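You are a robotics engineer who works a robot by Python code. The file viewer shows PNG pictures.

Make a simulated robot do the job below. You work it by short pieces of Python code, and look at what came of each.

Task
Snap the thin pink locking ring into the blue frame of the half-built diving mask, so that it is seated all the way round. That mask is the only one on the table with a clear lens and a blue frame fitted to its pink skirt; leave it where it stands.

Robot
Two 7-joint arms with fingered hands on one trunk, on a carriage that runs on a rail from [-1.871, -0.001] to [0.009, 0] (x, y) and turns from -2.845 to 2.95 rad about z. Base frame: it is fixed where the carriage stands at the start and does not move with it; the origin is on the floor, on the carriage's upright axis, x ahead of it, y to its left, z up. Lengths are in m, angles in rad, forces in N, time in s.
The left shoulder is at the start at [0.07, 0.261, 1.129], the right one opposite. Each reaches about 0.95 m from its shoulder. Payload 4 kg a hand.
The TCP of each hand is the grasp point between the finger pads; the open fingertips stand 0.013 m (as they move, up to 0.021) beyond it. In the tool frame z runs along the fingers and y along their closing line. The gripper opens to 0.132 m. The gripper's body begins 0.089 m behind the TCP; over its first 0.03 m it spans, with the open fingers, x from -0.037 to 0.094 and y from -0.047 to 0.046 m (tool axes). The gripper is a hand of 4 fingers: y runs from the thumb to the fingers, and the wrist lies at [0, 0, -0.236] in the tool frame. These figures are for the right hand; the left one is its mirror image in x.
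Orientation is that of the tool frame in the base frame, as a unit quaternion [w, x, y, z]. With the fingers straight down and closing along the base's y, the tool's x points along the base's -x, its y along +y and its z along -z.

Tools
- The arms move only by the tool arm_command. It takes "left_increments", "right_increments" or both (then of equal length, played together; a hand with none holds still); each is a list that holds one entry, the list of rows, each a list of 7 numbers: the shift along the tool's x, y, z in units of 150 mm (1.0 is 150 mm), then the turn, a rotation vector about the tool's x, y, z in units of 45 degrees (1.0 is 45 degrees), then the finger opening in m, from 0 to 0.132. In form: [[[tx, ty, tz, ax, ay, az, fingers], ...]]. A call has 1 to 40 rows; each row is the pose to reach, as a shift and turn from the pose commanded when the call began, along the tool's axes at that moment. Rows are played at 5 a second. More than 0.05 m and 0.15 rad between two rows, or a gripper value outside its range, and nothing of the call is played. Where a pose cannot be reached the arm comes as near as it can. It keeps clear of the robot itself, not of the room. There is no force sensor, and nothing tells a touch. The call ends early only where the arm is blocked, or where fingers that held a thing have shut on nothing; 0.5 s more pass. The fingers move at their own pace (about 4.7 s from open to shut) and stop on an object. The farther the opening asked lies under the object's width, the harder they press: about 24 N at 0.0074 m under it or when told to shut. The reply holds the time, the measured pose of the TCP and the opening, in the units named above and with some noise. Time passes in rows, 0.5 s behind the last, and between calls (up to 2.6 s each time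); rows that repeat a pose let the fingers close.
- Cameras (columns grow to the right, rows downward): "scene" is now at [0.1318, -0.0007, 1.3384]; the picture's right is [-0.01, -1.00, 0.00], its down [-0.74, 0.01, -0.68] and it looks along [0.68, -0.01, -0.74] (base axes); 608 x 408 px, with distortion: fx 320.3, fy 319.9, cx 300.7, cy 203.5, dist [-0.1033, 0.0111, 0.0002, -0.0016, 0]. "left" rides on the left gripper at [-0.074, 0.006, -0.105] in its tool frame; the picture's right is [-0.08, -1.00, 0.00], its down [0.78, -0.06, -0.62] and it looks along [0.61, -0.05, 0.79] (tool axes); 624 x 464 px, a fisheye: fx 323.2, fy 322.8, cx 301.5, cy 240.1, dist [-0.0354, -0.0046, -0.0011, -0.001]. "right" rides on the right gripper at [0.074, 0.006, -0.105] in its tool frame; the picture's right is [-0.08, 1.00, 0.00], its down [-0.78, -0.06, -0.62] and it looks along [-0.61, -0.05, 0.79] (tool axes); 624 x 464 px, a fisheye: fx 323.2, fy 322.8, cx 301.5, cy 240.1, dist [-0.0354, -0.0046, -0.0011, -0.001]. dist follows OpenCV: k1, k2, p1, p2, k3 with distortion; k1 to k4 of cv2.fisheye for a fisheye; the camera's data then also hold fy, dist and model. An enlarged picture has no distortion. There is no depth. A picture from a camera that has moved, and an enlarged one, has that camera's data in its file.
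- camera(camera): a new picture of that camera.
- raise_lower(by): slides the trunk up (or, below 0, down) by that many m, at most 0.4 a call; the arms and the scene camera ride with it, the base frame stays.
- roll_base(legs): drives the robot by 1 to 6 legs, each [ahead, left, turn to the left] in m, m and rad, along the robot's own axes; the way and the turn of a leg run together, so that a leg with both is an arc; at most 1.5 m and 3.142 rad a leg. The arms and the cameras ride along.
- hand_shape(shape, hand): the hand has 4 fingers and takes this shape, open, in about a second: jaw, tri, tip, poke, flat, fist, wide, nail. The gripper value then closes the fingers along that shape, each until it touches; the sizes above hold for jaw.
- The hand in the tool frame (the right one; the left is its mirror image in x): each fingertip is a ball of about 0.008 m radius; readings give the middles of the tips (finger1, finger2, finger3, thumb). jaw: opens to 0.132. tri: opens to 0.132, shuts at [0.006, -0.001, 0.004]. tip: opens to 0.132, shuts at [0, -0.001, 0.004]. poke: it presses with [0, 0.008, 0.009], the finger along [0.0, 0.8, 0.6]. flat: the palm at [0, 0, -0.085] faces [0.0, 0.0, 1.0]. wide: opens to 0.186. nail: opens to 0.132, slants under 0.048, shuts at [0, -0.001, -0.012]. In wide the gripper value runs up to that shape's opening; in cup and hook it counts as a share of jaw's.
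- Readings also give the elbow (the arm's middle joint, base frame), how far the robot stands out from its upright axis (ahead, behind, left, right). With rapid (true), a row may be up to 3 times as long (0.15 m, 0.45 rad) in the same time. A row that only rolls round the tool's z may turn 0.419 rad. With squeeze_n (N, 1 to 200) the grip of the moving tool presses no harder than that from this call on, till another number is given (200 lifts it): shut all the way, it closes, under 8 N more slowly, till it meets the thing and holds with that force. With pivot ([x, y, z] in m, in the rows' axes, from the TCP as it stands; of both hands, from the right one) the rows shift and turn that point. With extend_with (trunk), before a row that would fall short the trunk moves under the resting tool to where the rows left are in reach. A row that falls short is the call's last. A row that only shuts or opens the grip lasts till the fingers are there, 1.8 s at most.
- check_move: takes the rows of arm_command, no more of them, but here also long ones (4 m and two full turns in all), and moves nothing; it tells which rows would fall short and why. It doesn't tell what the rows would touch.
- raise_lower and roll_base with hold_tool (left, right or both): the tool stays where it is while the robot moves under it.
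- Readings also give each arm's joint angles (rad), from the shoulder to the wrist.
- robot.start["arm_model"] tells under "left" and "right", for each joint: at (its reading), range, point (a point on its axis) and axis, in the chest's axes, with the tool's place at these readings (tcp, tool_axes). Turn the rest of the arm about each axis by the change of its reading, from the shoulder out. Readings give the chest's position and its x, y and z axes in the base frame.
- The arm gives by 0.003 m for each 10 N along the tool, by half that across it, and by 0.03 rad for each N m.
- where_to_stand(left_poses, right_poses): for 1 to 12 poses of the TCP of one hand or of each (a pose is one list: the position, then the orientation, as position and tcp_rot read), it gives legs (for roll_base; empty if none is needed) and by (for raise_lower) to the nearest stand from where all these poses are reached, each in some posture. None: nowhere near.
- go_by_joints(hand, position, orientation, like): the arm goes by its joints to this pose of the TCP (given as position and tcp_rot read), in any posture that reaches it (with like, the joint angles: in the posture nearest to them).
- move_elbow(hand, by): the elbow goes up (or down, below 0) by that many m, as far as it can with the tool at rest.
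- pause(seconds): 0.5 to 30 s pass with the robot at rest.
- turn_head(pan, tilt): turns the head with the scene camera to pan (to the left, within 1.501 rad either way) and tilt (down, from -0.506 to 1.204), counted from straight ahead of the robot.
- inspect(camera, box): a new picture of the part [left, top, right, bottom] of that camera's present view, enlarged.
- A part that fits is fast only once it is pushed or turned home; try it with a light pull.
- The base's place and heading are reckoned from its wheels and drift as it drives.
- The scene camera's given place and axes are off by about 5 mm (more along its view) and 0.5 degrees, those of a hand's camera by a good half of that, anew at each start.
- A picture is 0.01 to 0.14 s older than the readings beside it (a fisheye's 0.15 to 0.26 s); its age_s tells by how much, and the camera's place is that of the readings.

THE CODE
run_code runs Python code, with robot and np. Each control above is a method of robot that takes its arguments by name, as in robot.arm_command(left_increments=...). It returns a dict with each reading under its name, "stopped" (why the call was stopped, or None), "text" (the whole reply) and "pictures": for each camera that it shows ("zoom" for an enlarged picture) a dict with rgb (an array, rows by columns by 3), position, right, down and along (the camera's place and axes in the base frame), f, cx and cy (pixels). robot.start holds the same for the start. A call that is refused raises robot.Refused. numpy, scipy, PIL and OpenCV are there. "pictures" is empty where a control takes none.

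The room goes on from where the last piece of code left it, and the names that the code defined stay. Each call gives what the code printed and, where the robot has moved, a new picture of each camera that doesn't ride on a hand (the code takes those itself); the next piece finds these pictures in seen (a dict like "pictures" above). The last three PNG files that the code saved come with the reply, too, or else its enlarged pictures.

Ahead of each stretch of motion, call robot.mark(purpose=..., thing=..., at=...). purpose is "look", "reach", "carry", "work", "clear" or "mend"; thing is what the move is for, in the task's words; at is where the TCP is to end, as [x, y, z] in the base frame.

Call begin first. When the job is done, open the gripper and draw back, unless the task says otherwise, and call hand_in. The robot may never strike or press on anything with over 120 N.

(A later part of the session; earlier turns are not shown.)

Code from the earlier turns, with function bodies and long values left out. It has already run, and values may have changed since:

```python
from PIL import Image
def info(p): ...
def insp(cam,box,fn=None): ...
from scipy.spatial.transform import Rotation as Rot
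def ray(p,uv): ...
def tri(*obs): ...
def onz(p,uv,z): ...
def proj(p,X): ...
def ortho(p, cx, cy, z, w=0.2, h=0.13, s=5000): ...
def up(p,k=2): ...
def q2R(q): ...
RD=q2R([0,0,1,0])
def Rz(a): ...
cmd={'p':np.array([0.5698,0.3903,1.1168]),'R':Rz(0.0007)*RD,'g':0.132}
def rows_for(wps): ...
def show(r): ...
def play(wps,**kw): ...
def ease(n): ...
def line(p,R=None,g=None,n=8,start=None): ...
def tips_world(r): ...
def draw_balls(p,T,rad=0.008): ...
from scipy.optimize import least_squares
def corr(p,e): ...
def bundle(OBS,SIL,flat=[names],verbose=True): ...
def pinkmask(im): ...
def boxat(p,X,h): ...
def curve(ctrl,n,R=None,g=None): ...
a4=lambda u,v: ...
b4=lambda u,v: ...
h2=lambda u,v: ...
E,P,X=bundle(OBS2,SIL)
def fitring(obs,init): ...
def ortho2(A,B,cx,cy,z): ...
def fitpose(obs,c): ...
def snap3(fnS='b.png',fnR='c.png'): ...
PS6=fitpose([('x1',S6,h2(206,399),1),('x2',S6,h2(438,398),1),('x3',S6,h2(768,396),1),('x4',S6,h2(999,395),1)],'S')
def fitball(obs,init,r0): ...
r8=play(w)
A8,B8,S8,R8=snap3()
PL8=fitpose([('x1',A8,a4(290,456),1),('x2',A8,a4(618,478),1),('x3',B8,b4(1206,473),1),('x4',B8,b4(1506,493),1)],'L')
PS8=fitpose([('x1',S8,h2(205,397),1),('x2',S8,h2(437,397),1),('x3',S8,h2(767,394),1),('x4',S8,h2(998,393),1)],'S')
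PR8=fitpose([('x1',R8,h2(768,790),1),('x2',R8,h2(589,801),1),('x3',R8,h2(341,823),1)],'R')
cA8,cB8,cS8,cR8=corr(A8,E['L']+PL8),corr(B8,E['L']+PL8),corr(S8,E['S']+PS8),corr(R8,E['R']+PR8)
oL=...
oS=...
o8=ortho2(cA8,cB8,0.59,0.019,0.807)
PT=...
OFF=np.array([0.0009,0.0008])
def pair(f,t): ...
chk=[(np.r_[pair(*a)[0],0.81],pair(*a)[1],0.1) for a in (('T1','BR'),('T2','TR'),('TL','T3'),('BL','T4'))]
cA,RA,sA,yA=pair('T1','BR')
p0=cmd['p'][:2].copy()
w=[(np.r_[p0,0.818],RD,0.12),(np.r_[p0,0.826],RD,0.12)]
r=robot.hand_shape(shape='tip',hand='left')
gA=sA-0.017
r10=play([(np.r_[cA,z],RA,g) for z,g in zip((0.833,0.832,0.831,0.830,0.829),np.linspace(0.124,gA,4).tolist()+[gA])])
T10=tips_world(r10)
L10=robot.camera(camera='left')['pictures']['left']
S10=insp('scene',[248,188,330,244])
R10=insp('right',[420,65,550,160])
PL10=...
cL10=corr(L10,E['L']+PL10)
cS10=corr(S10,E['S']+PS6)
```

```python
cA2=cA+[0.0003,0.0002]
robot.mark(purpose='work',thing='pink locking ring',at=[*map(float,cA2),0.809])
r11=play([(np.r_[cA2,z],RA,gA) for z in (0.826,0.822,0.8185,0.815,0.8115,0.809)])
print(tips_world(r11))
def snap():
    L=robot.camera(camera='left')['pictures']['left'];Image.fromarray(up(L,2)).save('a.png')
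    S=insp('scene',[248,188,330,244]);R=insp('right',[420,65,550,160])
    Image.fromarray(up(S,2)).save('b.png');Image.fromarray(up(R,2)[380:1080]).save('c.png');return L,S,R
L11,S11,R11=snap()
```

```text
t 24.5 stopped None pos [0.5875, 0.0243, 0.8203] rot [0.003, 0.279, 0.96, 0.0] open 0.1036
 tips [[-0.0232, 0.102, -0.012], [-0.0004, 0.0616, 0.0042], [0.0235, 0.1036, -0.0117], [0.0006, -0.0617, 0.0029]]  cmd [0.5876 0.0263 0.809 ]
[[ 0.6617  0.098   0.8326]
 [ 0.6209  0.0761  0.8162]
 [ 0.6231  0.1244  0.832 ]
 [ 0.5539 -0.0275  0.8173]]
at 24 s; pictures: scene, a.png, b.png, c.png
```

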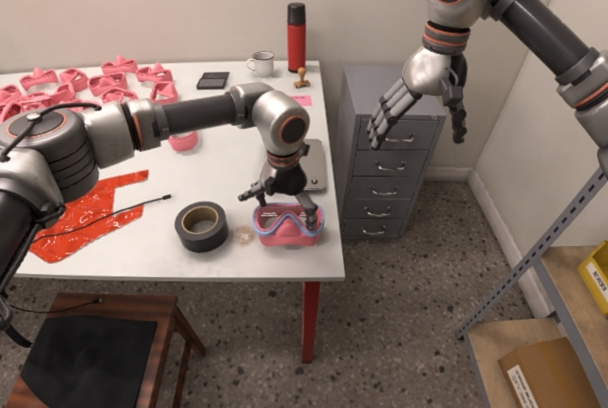

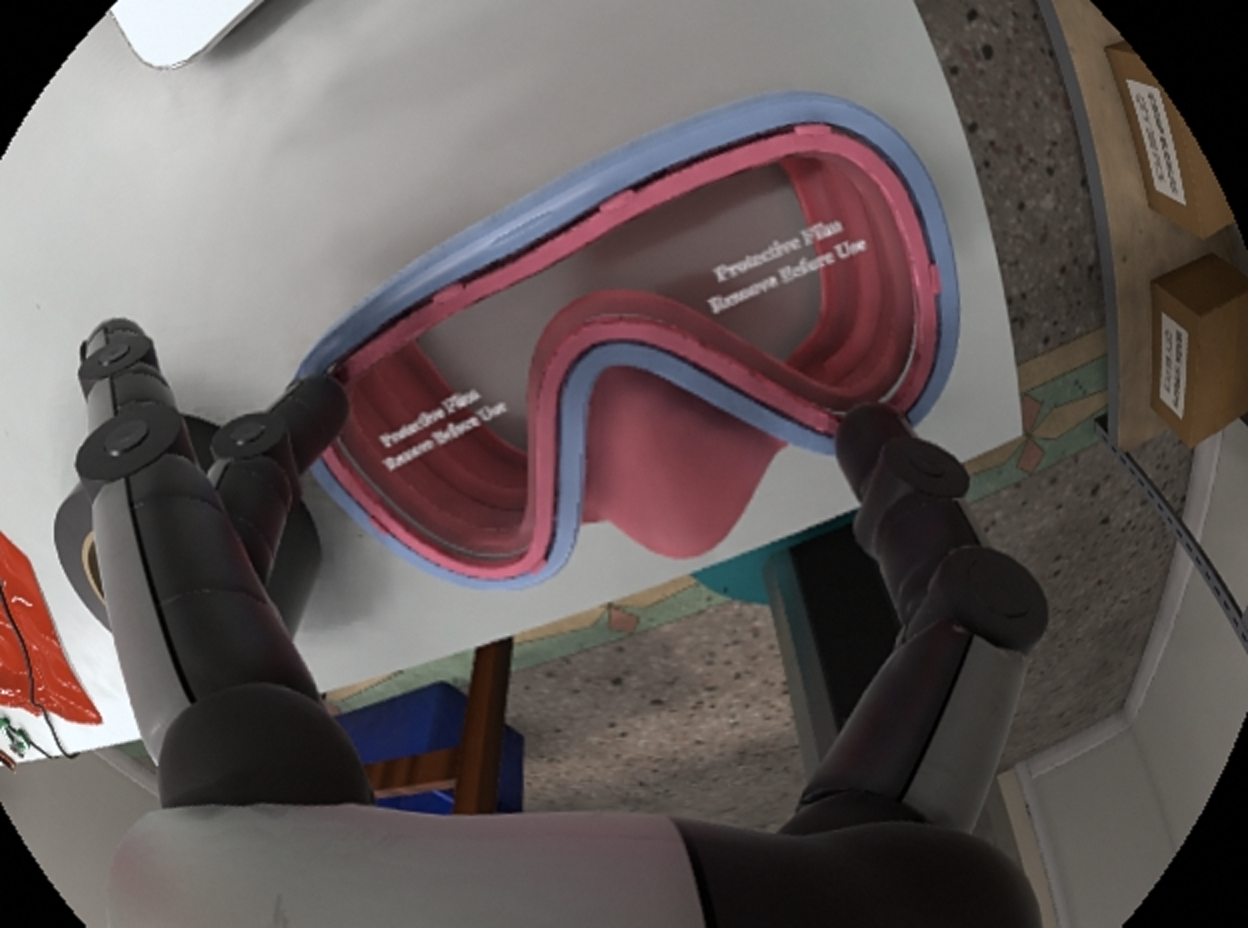

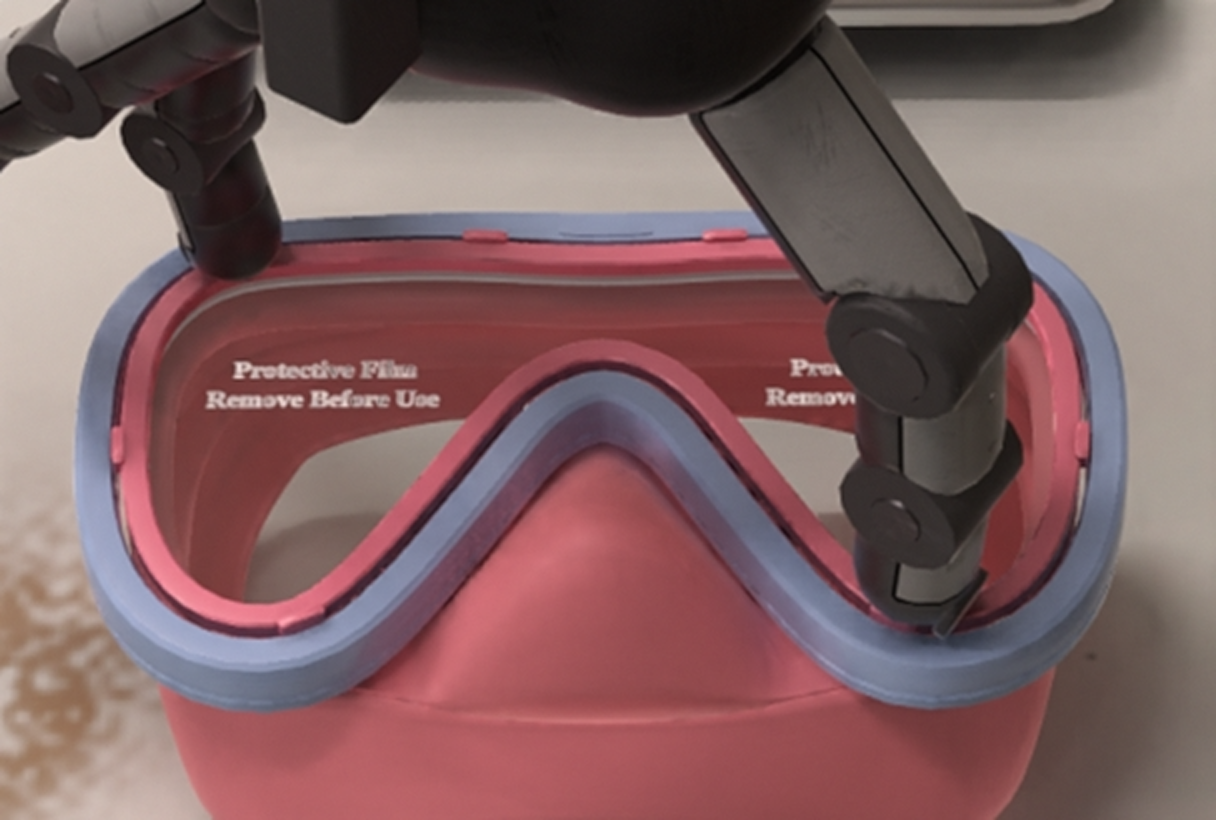

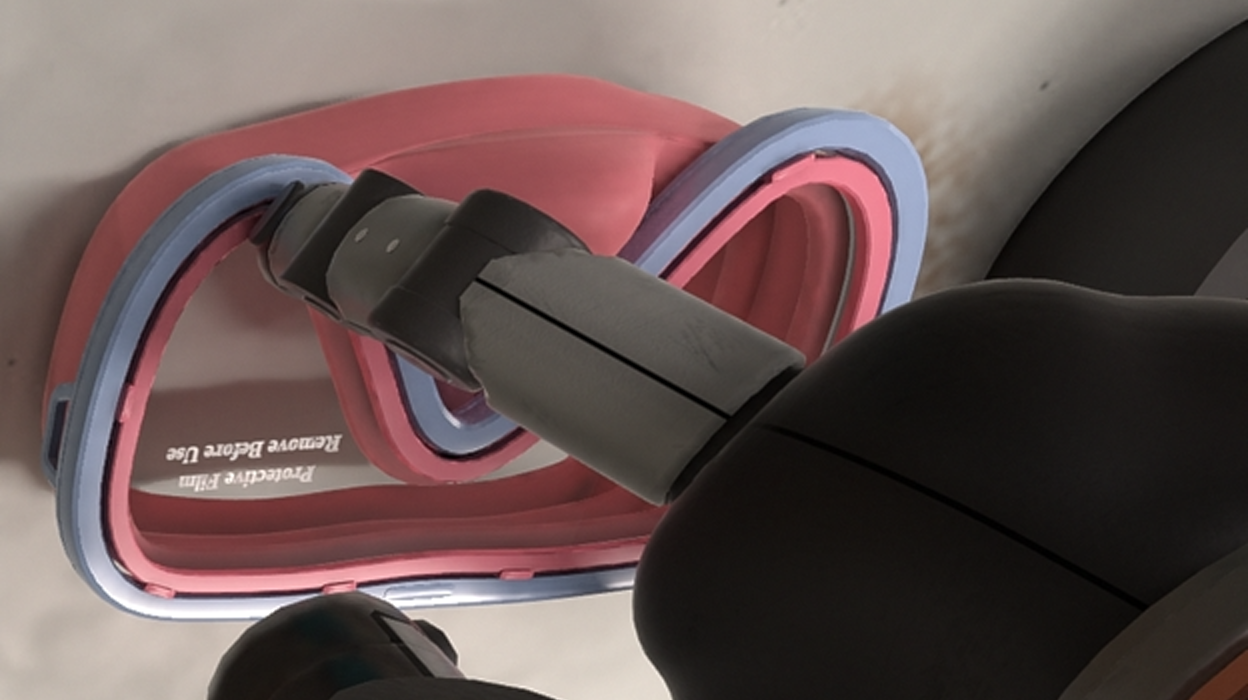

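```python
def hop(f,t,n,zp):
    c,R_,s,yaw=pair(f,t);c=c+[0.0003,0.0002];g=s-0.017
    p0=cmd['p'][:2].copy();R0_=cmd['R'];g0=cmd['g'];rv=(R_*R0_.inv()).as_rotvec()
    w=[(np.r_[p0,0.818],R0_,g0),(np.r_[p0,0.827],R0_,g0)]
    lin=np.arange(1,n+1)/n;ss=0.6*lin+0.4*ease(n)
    for l,s_ in zip(lin,ss):
        w.append((np.r_[p0+(c-p0)*s_,0.829+0.004*np.sin(np.pi*l)],Rot.from_rotvec(rv*s_)*R0_,g0+(g-g0)*min(1,l*1.25)))
    w+=[(np.r_[c,z],R_,g) for z in np.linspace(0.829,zp,7)[1:]]
    robot.mark(purpose='work',thing='pink locking ring',at=[*map(float,c),zp])
    r=play(w);T=tips_world(r);print(f,PT[f],T[1],t,PT[t],T[3]);return r
r12=hop('T2','TR',4,0.810);S12=insp('scene',[248,188,330,244]);Image.fromarray(up(S12,2)).save('a.png')
if r12['stopped'] is None and 0.817<r12['left_position'][2]<0.825:
    r13=hop('TL','T3',7,0.810);S13=insp('scene',[248,188,330,244]);Image.fromarray(up(S13,2)).save('b.png')
    L13=robot.camera(camera='left')['pictures']['left'];Image.fromarray(up(L13,2)).save('c.png')
```

```text
t 27.4 stopped None pos [0.6012, -0.0049, 0.8192] rot [-0.002, 0.203, 0.979, -0.007] open 0.0775
 tips [[-0.0232, 0.102, -0.012], [-0.0004, 0.0476, 0.0045], [0.0235, 0.1036, -0.0117], [0.0, -0.0479, 0.0023]]  cmd [ 0.6027 -0.0038  0.81  ]
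T2 (0.6201, 0.0381) [0.6205 0.0386 0.814 ] TR (0.5823, -0.0492) [ 0.5821 -0.0489  0.8176]
t 30.9 stopped None pos [0.6013, 0.0445, 0.8173] rot [0.001, -0.202, 0.979, 0.002] open 0.0667
 tips [[-0.0238, 0.1007, -0.0103], [-0.0011, 0.041, 0.0038], [0.0226, 0.1016, -0.0113], [0.0003, -0.0427, 0.0031]]  cmd [0.6021 0.0455 0.81  ]
TL (0.5823, 0.0875) [0.5861 0.0826 0.8136] T3 (0.6201, 0.0001) [0.6179 0.0052 0.814 ]
at 31 s; pictures: scene, a.png, b.png, c.png
```

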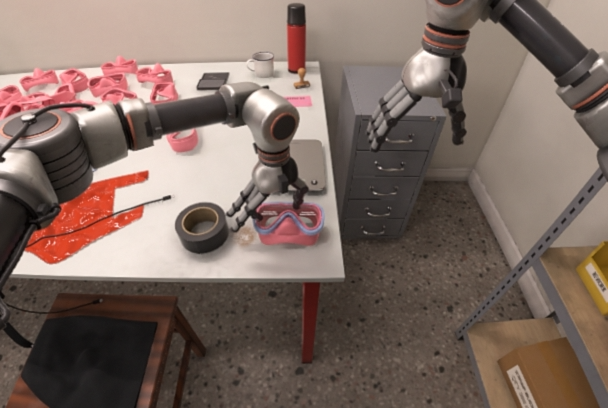

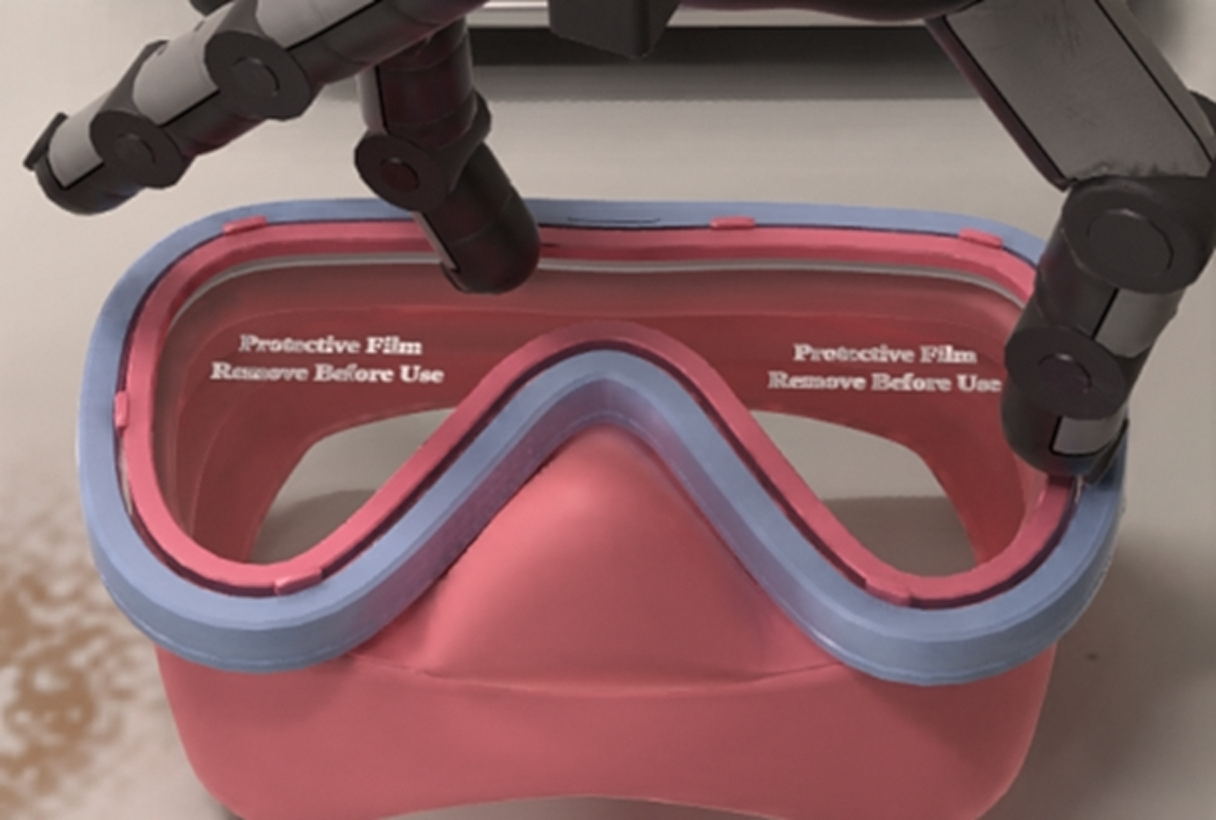

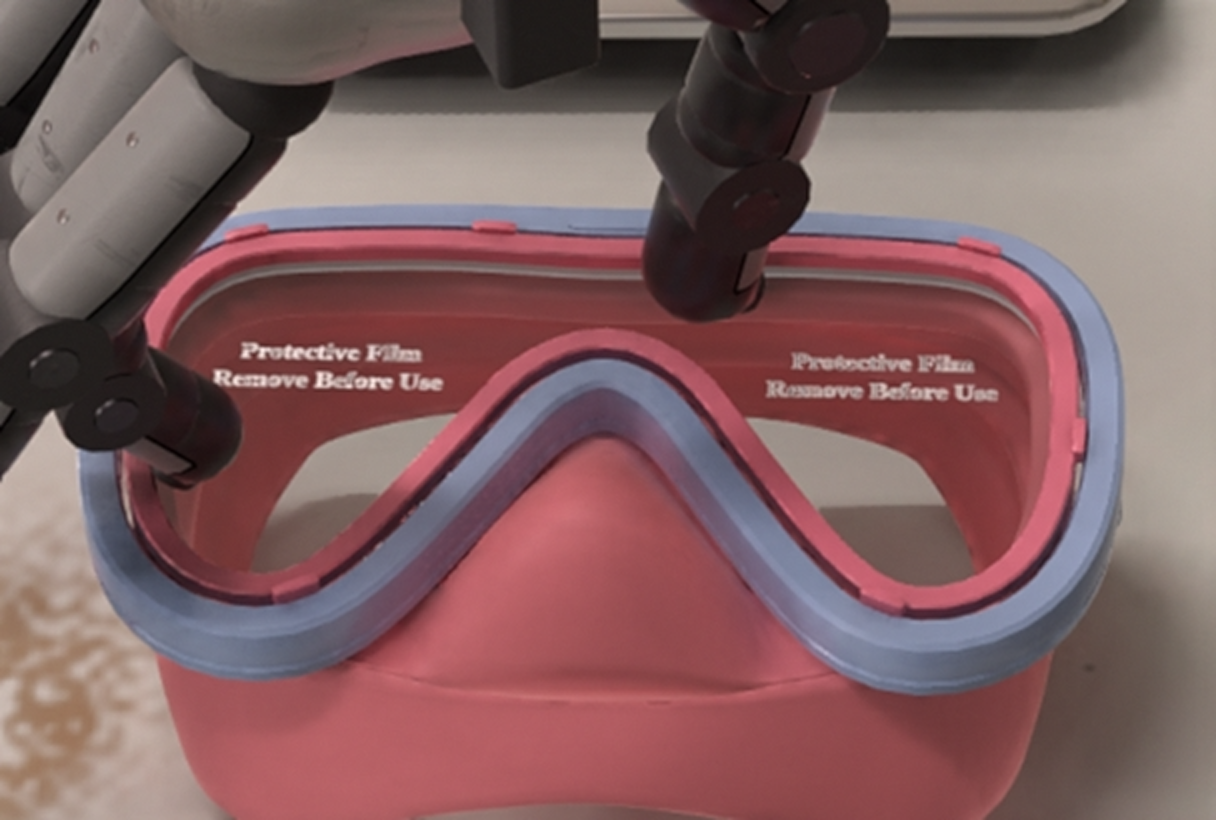

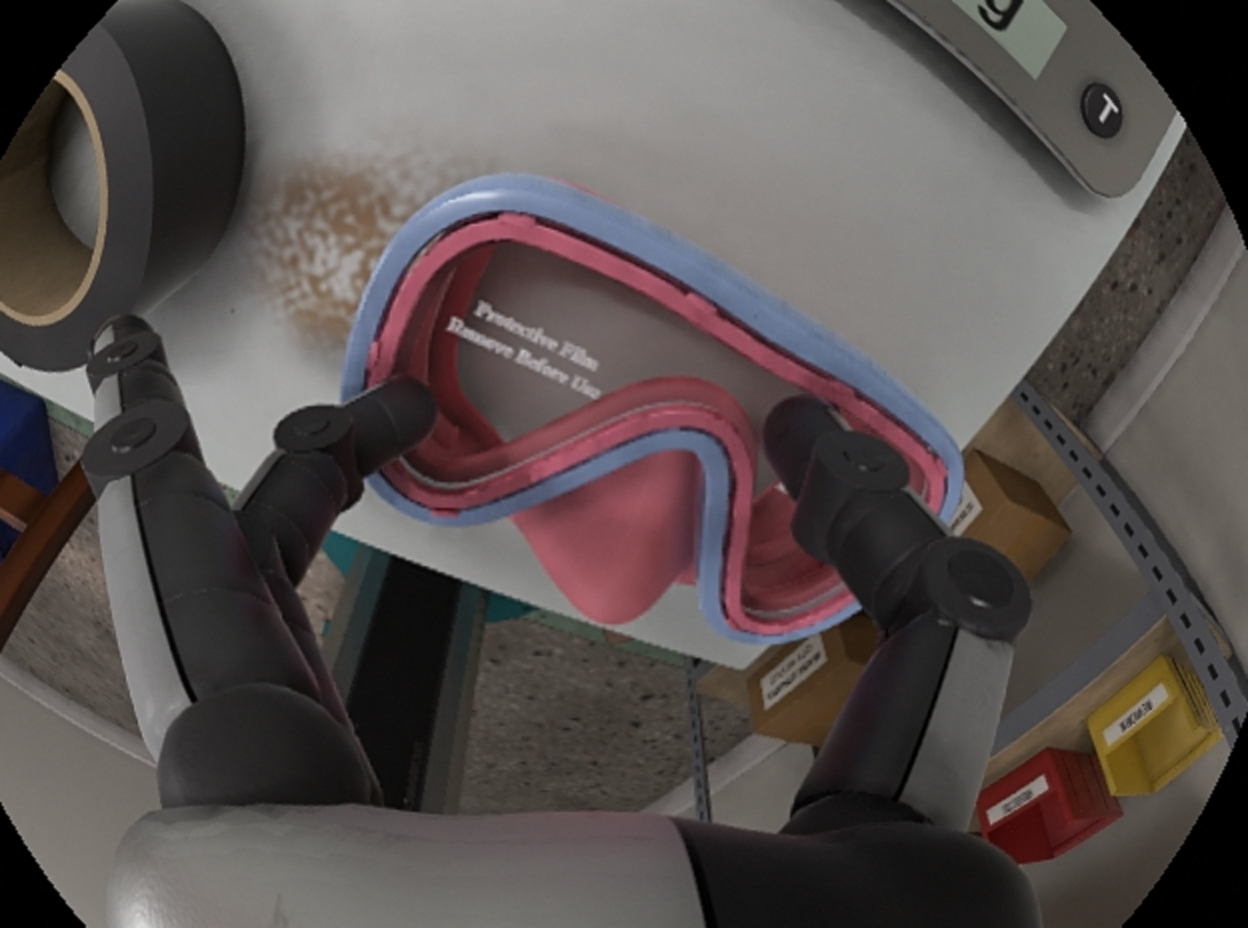

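```python
p0=cmd['p'][:2].copy()
robot.mark(purpose='clear',thing='half-built diving mask',at=[*map(float,p0),0.832])
r14=play([(np.r_[p0,z],cmd['R'],cmd['g']) for z in (0.8145,0.819,0.8225,0.827,0.832)])
L14,S14,R14=snap()
```

```text
t 32.7 stopped None pos [0.6025, 0.0457, 0.8321] rot [0.001, -0.203, 0.979, 0.0] open 0.0824
 tips [[-0.0238, 0.1007, -0.0103], [0.0, 0.0477, 0.0044], [0.023, 0.1021, -0.0121], [-0.0002, -0.0497, 0.0039]]  cmd [0.6021 0.0455 0.832 ]
at 33 s; pictures: scene, a.png, b.png, c.png
```

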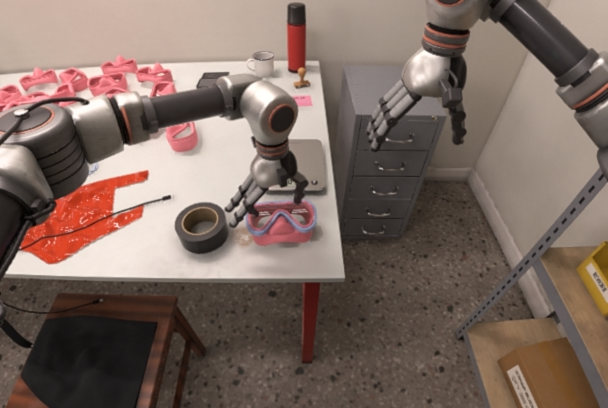

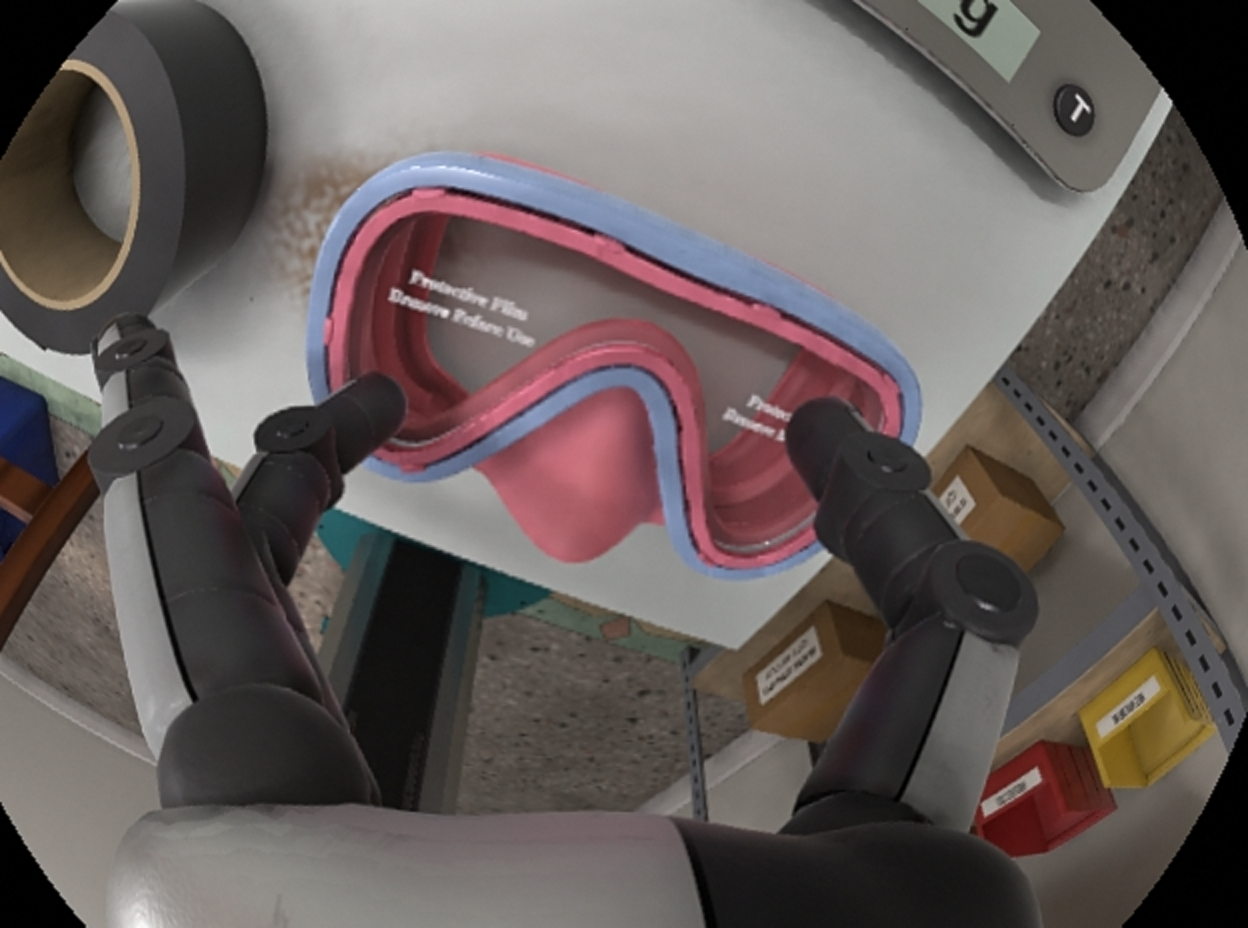

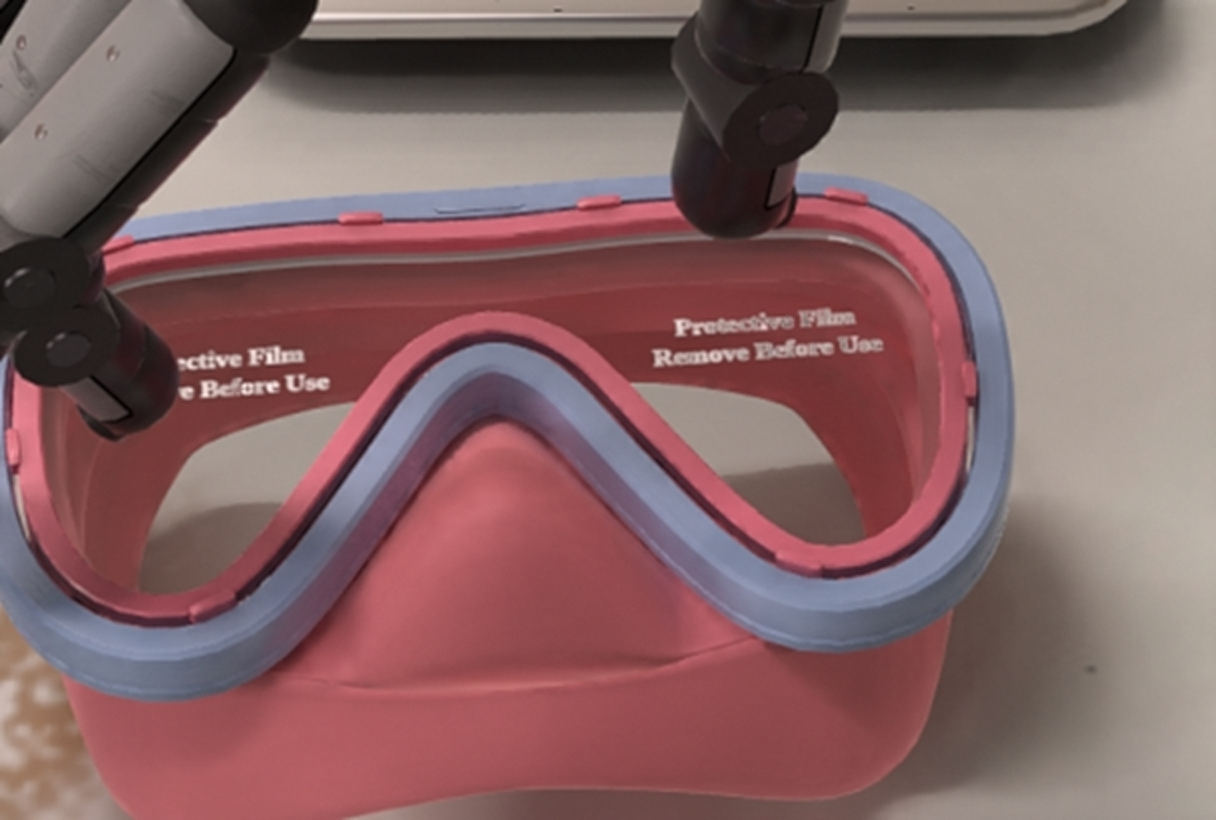

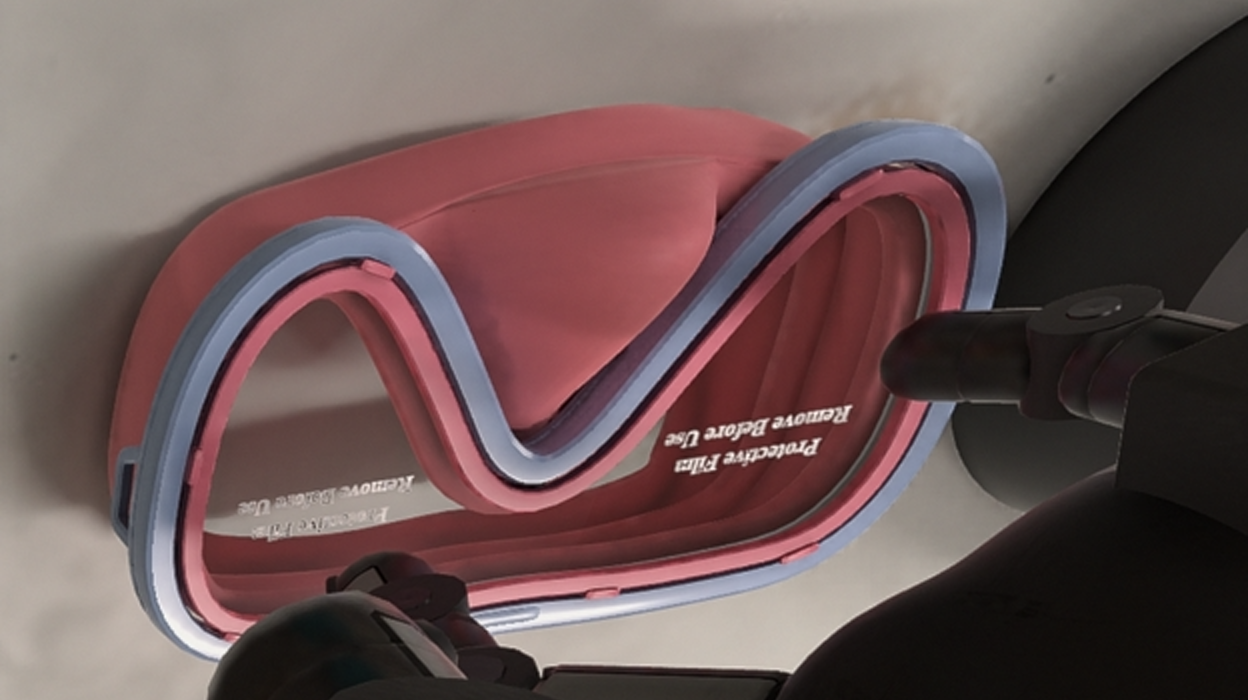

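```python
A14=insp('left',[145,65,335,255]);B14=insp('left',[290,115,475,300])
Image.fromarray(np.hstack([up(A14,1.5),up(B14,1.5)])).save('a.png')
S14=insp('scene',[240,188,322,246]);R14=insp('right',[425,70,555,165])
Image.fromarray(up(S14,2)).save('b.png');Image.fromarray(up(R14,2)).save('c.png')
print(info(S14),info(A14),info(R14));print(r14['text'])
```

```text
{'position': [0.1317, -0.0008, 1.3401], 'right': [-0.0086, -1.0, -0.0001], 'down': [-0.7353, 0.0063, -0.6777], 'along': [0.6777, -0.0058, -0.7353], 'f': 2247.4, 'cx': 442.8, 'cy': 109.3, 'age_s': 0.092} {'position': [0.6677, 0.0803, 0.9379], 'right': [0.4683, -0.8835, -0.0008], 'down': [-0.696, -0.3695, 0.6156], 'along': [-0.5442, -0.2877, -0.788], 'f': 848.5, 'cx': 521.5, 'cy': 581.0, 'age_s': 0.18} {'position': [0.4969, -0.1935, 1.143], 'right': [0.0781, 0.9969, -0.0002], 'down': [0.784, -0.0612, 0.6177], 'along': [0.6157, -0.0484, -0.7864], 'f': 745.3, 'cx': -308.2, 'cy': 718.5, 'age_s': 0.202}
time_s: 32.7
left_position: [0.6025, 0.0457, 0.8321]
left_tcp_rot: [0.001, -0.203, 0.979, 0.0]
left_opening: 0.0824
left_shape: tip
left_fingertips: [[-0.0238, 0.1007, -0.0103], [0.0, 0.0477, 0.0044], [0.023, 0.1021, -0.0121], [-0.0002, -0.0497, 0.0039]]
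left_joint angles: [1.539, 0.267, -1.702, 1.211, -1.552, 1.431, -0.218]
left_elbow: [0.4368, 0.3298, 1.1159]
right_position: [0.57, -0.2011, 1.0373]
right_tcp_rot: [0.0, 0.0, 1.0, -0.001]
right_opening: 0.1316
right_shape: jaw
right_fingertips: [[0.0229, 0.0735, 0.0054], [-0.0003, 0.0744, 0.005], [-0.0231, 0.0739, 0.0047], [0.0004, -0.075, 0.0045]]
right_joint angles: [1.543, 0.597, -1.114, 1.457, -1.649, 2.007, 2.409]
right_elbow: [0.3942, -0.4473, 1.1363]
left joints allow a turn about the tool's z of: [2.793, -3.142]
trunk travel left (down, up): [-0.607, 0.333]
robot x, y, heading: [-0.0006, -0.0026, -0.005]
stands out: [0.704, 2.081, 0.405, 0.53]
chest position: [0.0007, -0.0001, 1.1302]
chest axes: [[1.0, 0.0, 0.0001], [0.0, 1.0, 0.0001], [-0.0001, -0.0001, 1.0]]
head pan, tilt: [-0.009, 0.826]
at 33 s; pictures: a.png, b.png, c.png
```

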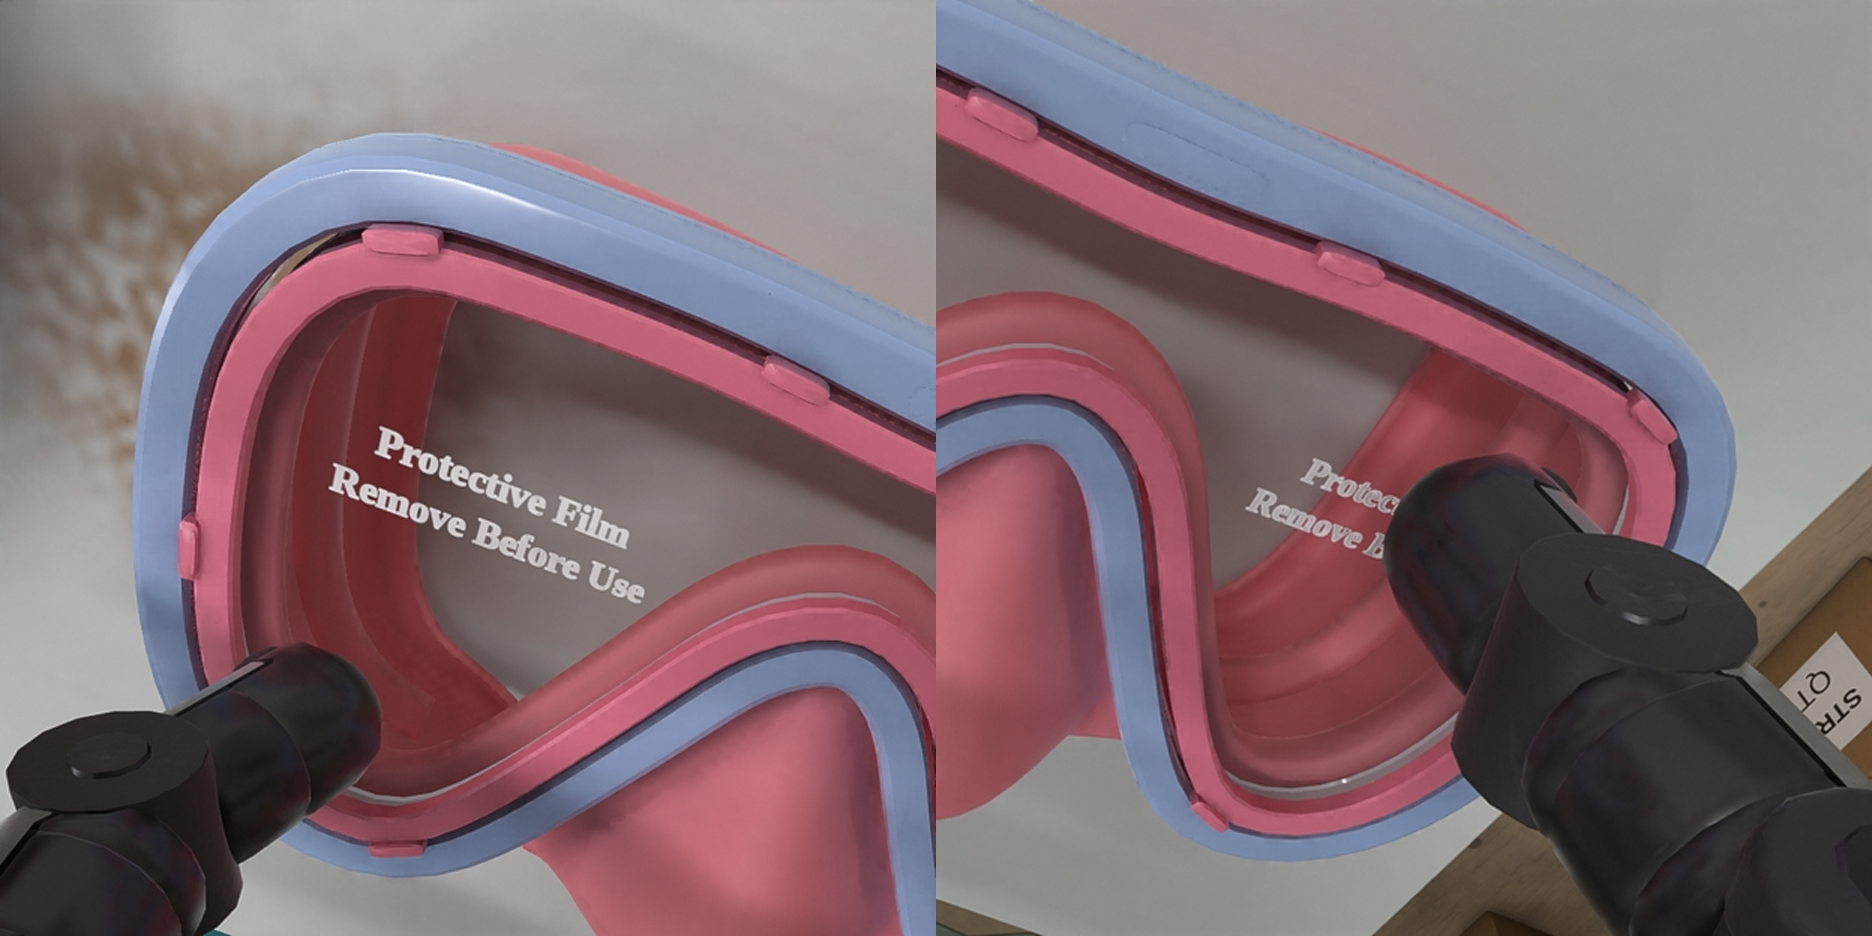

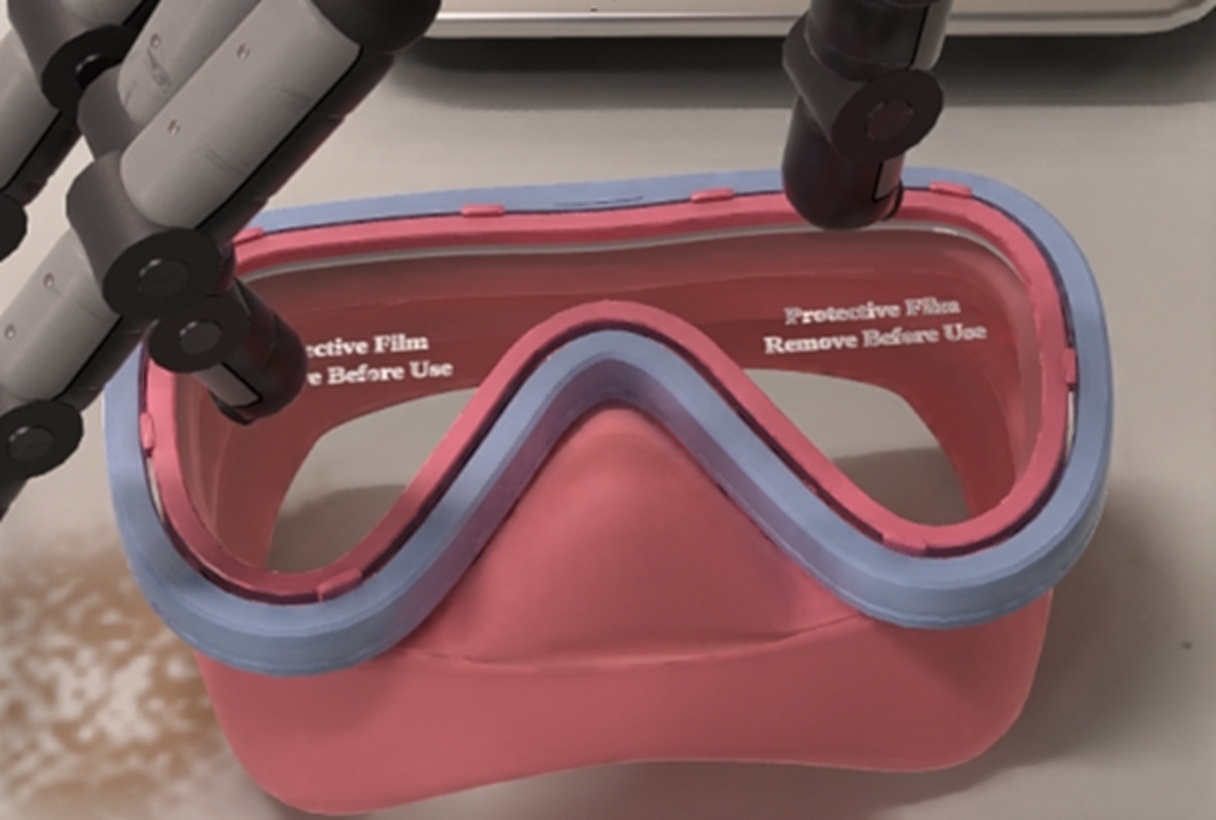

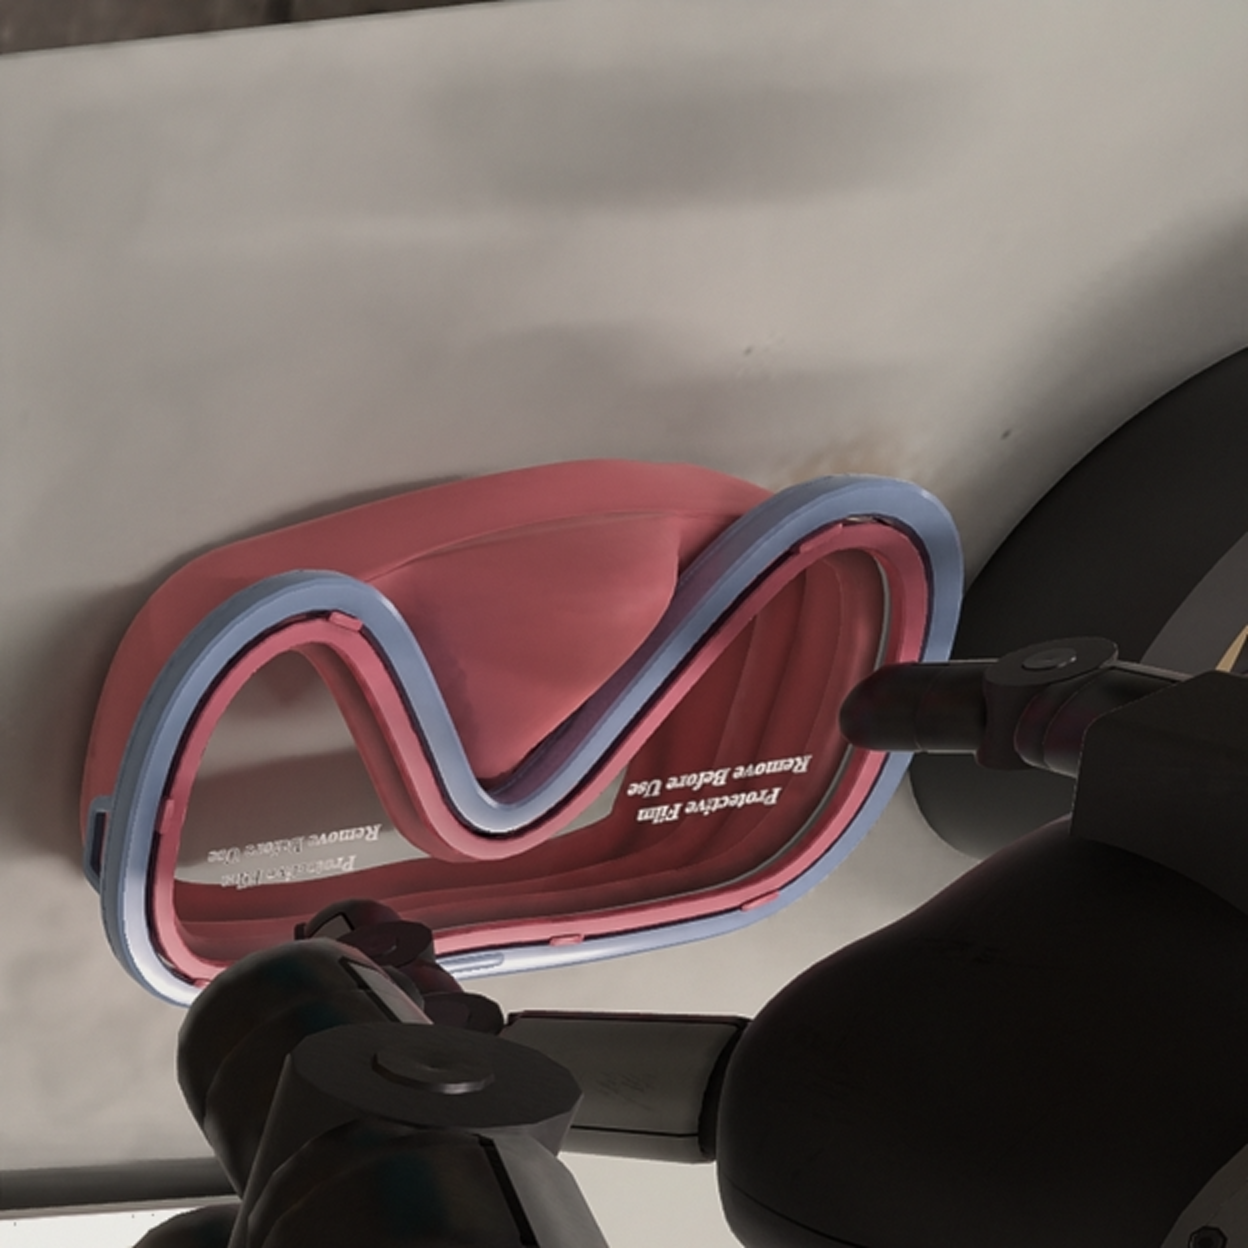

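```python
cS14=corr(S14,E['S']+PS6);cR14=corr(R14,E['R']+P['R4'])
CM=np.array([0.5947,0.0192,0.8075])
def moved(x,pt): return CM+np.r_[x[:2],0]+Rz(x[2]).apply(np.array(pt)-CM)
ot=[('x2',cS14,h2(452,370)),('x3',cS14,h2(766,346)),('x4',cS14,h2(986,331))]
otL=[('x1',A14,a4(334,477)),('x2',A14,a4(643,595)),('x3',B14,b4(1252,499))]
def res(x):
    o=[(proj(p,moved(x,X[n]))[0]-uv) for n,p,uv in ot]+[(proj(corr(p,E['L']+x[3:]),moved(x,X[n]))[0]-uv) for n,p,uv in otL]
    return np.concatenate(o+[x[3:]/np.array([.0008]*3+[.0015]*3)])
s=least_squares(res,np.zeros(9),x_scale=0.001);mv=s.x[:3];PL14=s.x[3:];print('mask shift',mv,'pose',PL14,2*s.cost)
print('R check',[(proj(cR14,moved(mv,X[n]))[0]-uv) for n,uv in [('x1',h2(809,763)),('x2',h2(629,789)),('x3',h2(380,832))]],proj(cR14,X['sp'])[0]-h2(748,351))
cA14,cB14=corr(A14,E['L']+PL14),corr(B14,E['L']+PL14)
oL=[('T1',cA14,a4(402,240),2),('T2',cA14,a4(796,380),2),('TL',cA14,a4(190,546),2),('BL',cA14,a4(397,850),2),('T3',cB14,b4(1351,264),2),('T4',cB14,b4(1651,417),2),('BR',cB14,b4(1210,816),2)]
oS=[('T2',cS14,h2(483,210),1.5),('T3',cS14,h2(713,195),1.5),('T4',cS14,h2(950,189),1.5),('TL',cS14,h2(149,434),1.5),('TR',cS14,h2(1068,369),1.5),('BL',cS14,h2(339,584),1.5),('BR',cS14,h2(904,542),1.5)]
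xa14=fitring(oL+oS,CM+np.r_[mv[:2],0]);print('ring relative to seat',xa14[:3]-moved(mv,CM),xa14[3:]-[0,0,mv[2]])
```

```text
mask shift [0.0082 0.0173 0.0858] pose [ 0.0001 -0.0003  0.0001  0.0002  0.0001 -0.0001] 1.125095379029146
R check [array([-1.8193, -0.23  ]), array([-1.9294,  0.9141]), array([-2.5705, -0.0782])] [-1.5772 -0.1645]
ring [ 0.6029  0.0364  0.8077 -0.0001 -0.0124  0.0858] cost 10.456229086543992 28 sd [0.0001 0.0001 0.0002 0.0039 0.0057 0.0019]
ring relative to seat [ 0.0001 -0.      0.0002] [-0.0001 -0.0124 -0.0001]
at 33 s; pictures: none, as the robot has not moved
```

```python
PT0=dict(PT)
PT['BL']=tuple(moved(mv,[0.5533,0.0642,0.807])[:2]);PT['T4']=tuple(moved(mv,[0.6190,-0.0377,0.807])[:2])
cD,RDd,sD,yD=pair('BL','T4');cD=cD+[0.0003,0.0002];gD=sD-0.0185;print(cD,sD,yD,gD)
robot.mark(purpose='reach',thing='pink locking ring',at=[*map(float,cD),0.828])
w=line(np.r_[cD,0.828],RDd,gD,n=6);w=[(p,R_,min(gD,cmd['g']+0.006*(i+1))) for i,(p,R_,g) in enumerate(w)]
r15=play(w);T15=tips_world(r15);print(T15,PT['BL'],PT['T4'])
L15=robot.camera(camera='left')['pictures']['left'];Image.fromarray(up(L15,2)).save('a.png')
S15=insp('scene',[240,188,322,246]);R15=insp('right',[425,70,555,165])
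Image.fromarray(up(S15,2)).save('b.png');Image.fromarray(up(R15,2)[380:1080]).save('c.png')
```

```text
[0.5956 0.0314] 0.12124396892216946 0.6585025268092807 0.10274396892216946
t 34.4 stopped None pos [0.5961, 0.0315, 0.8288] rot [-0.001, -0.321, 0.947, 0.002] open 0.1005
 tips [[-0.0238, 0.1007, -0.0103], [0.0001, 0.0587, 0.0059], [0.023, 0.1021, -0.0121], [0.0001, -0.0598, 0.0039]]  cmd [0.5956 0.0314 0.828 ]
[[ 0.5538  0.1259  0.8395]
 [ 0.5603  0.0781  0.8232]
 [ 0.5158  0.0985  0.8414]
 [ 0.6324 -0.016   0.8246]] (np.float64(0.5577833156786367), np.float64(0.07775266320922085)) (np.float64(0.6319765222632655), np.float64(-0.018140340167931687))
at 34 s; pictures: scene, a.png, b.png, c.png
```

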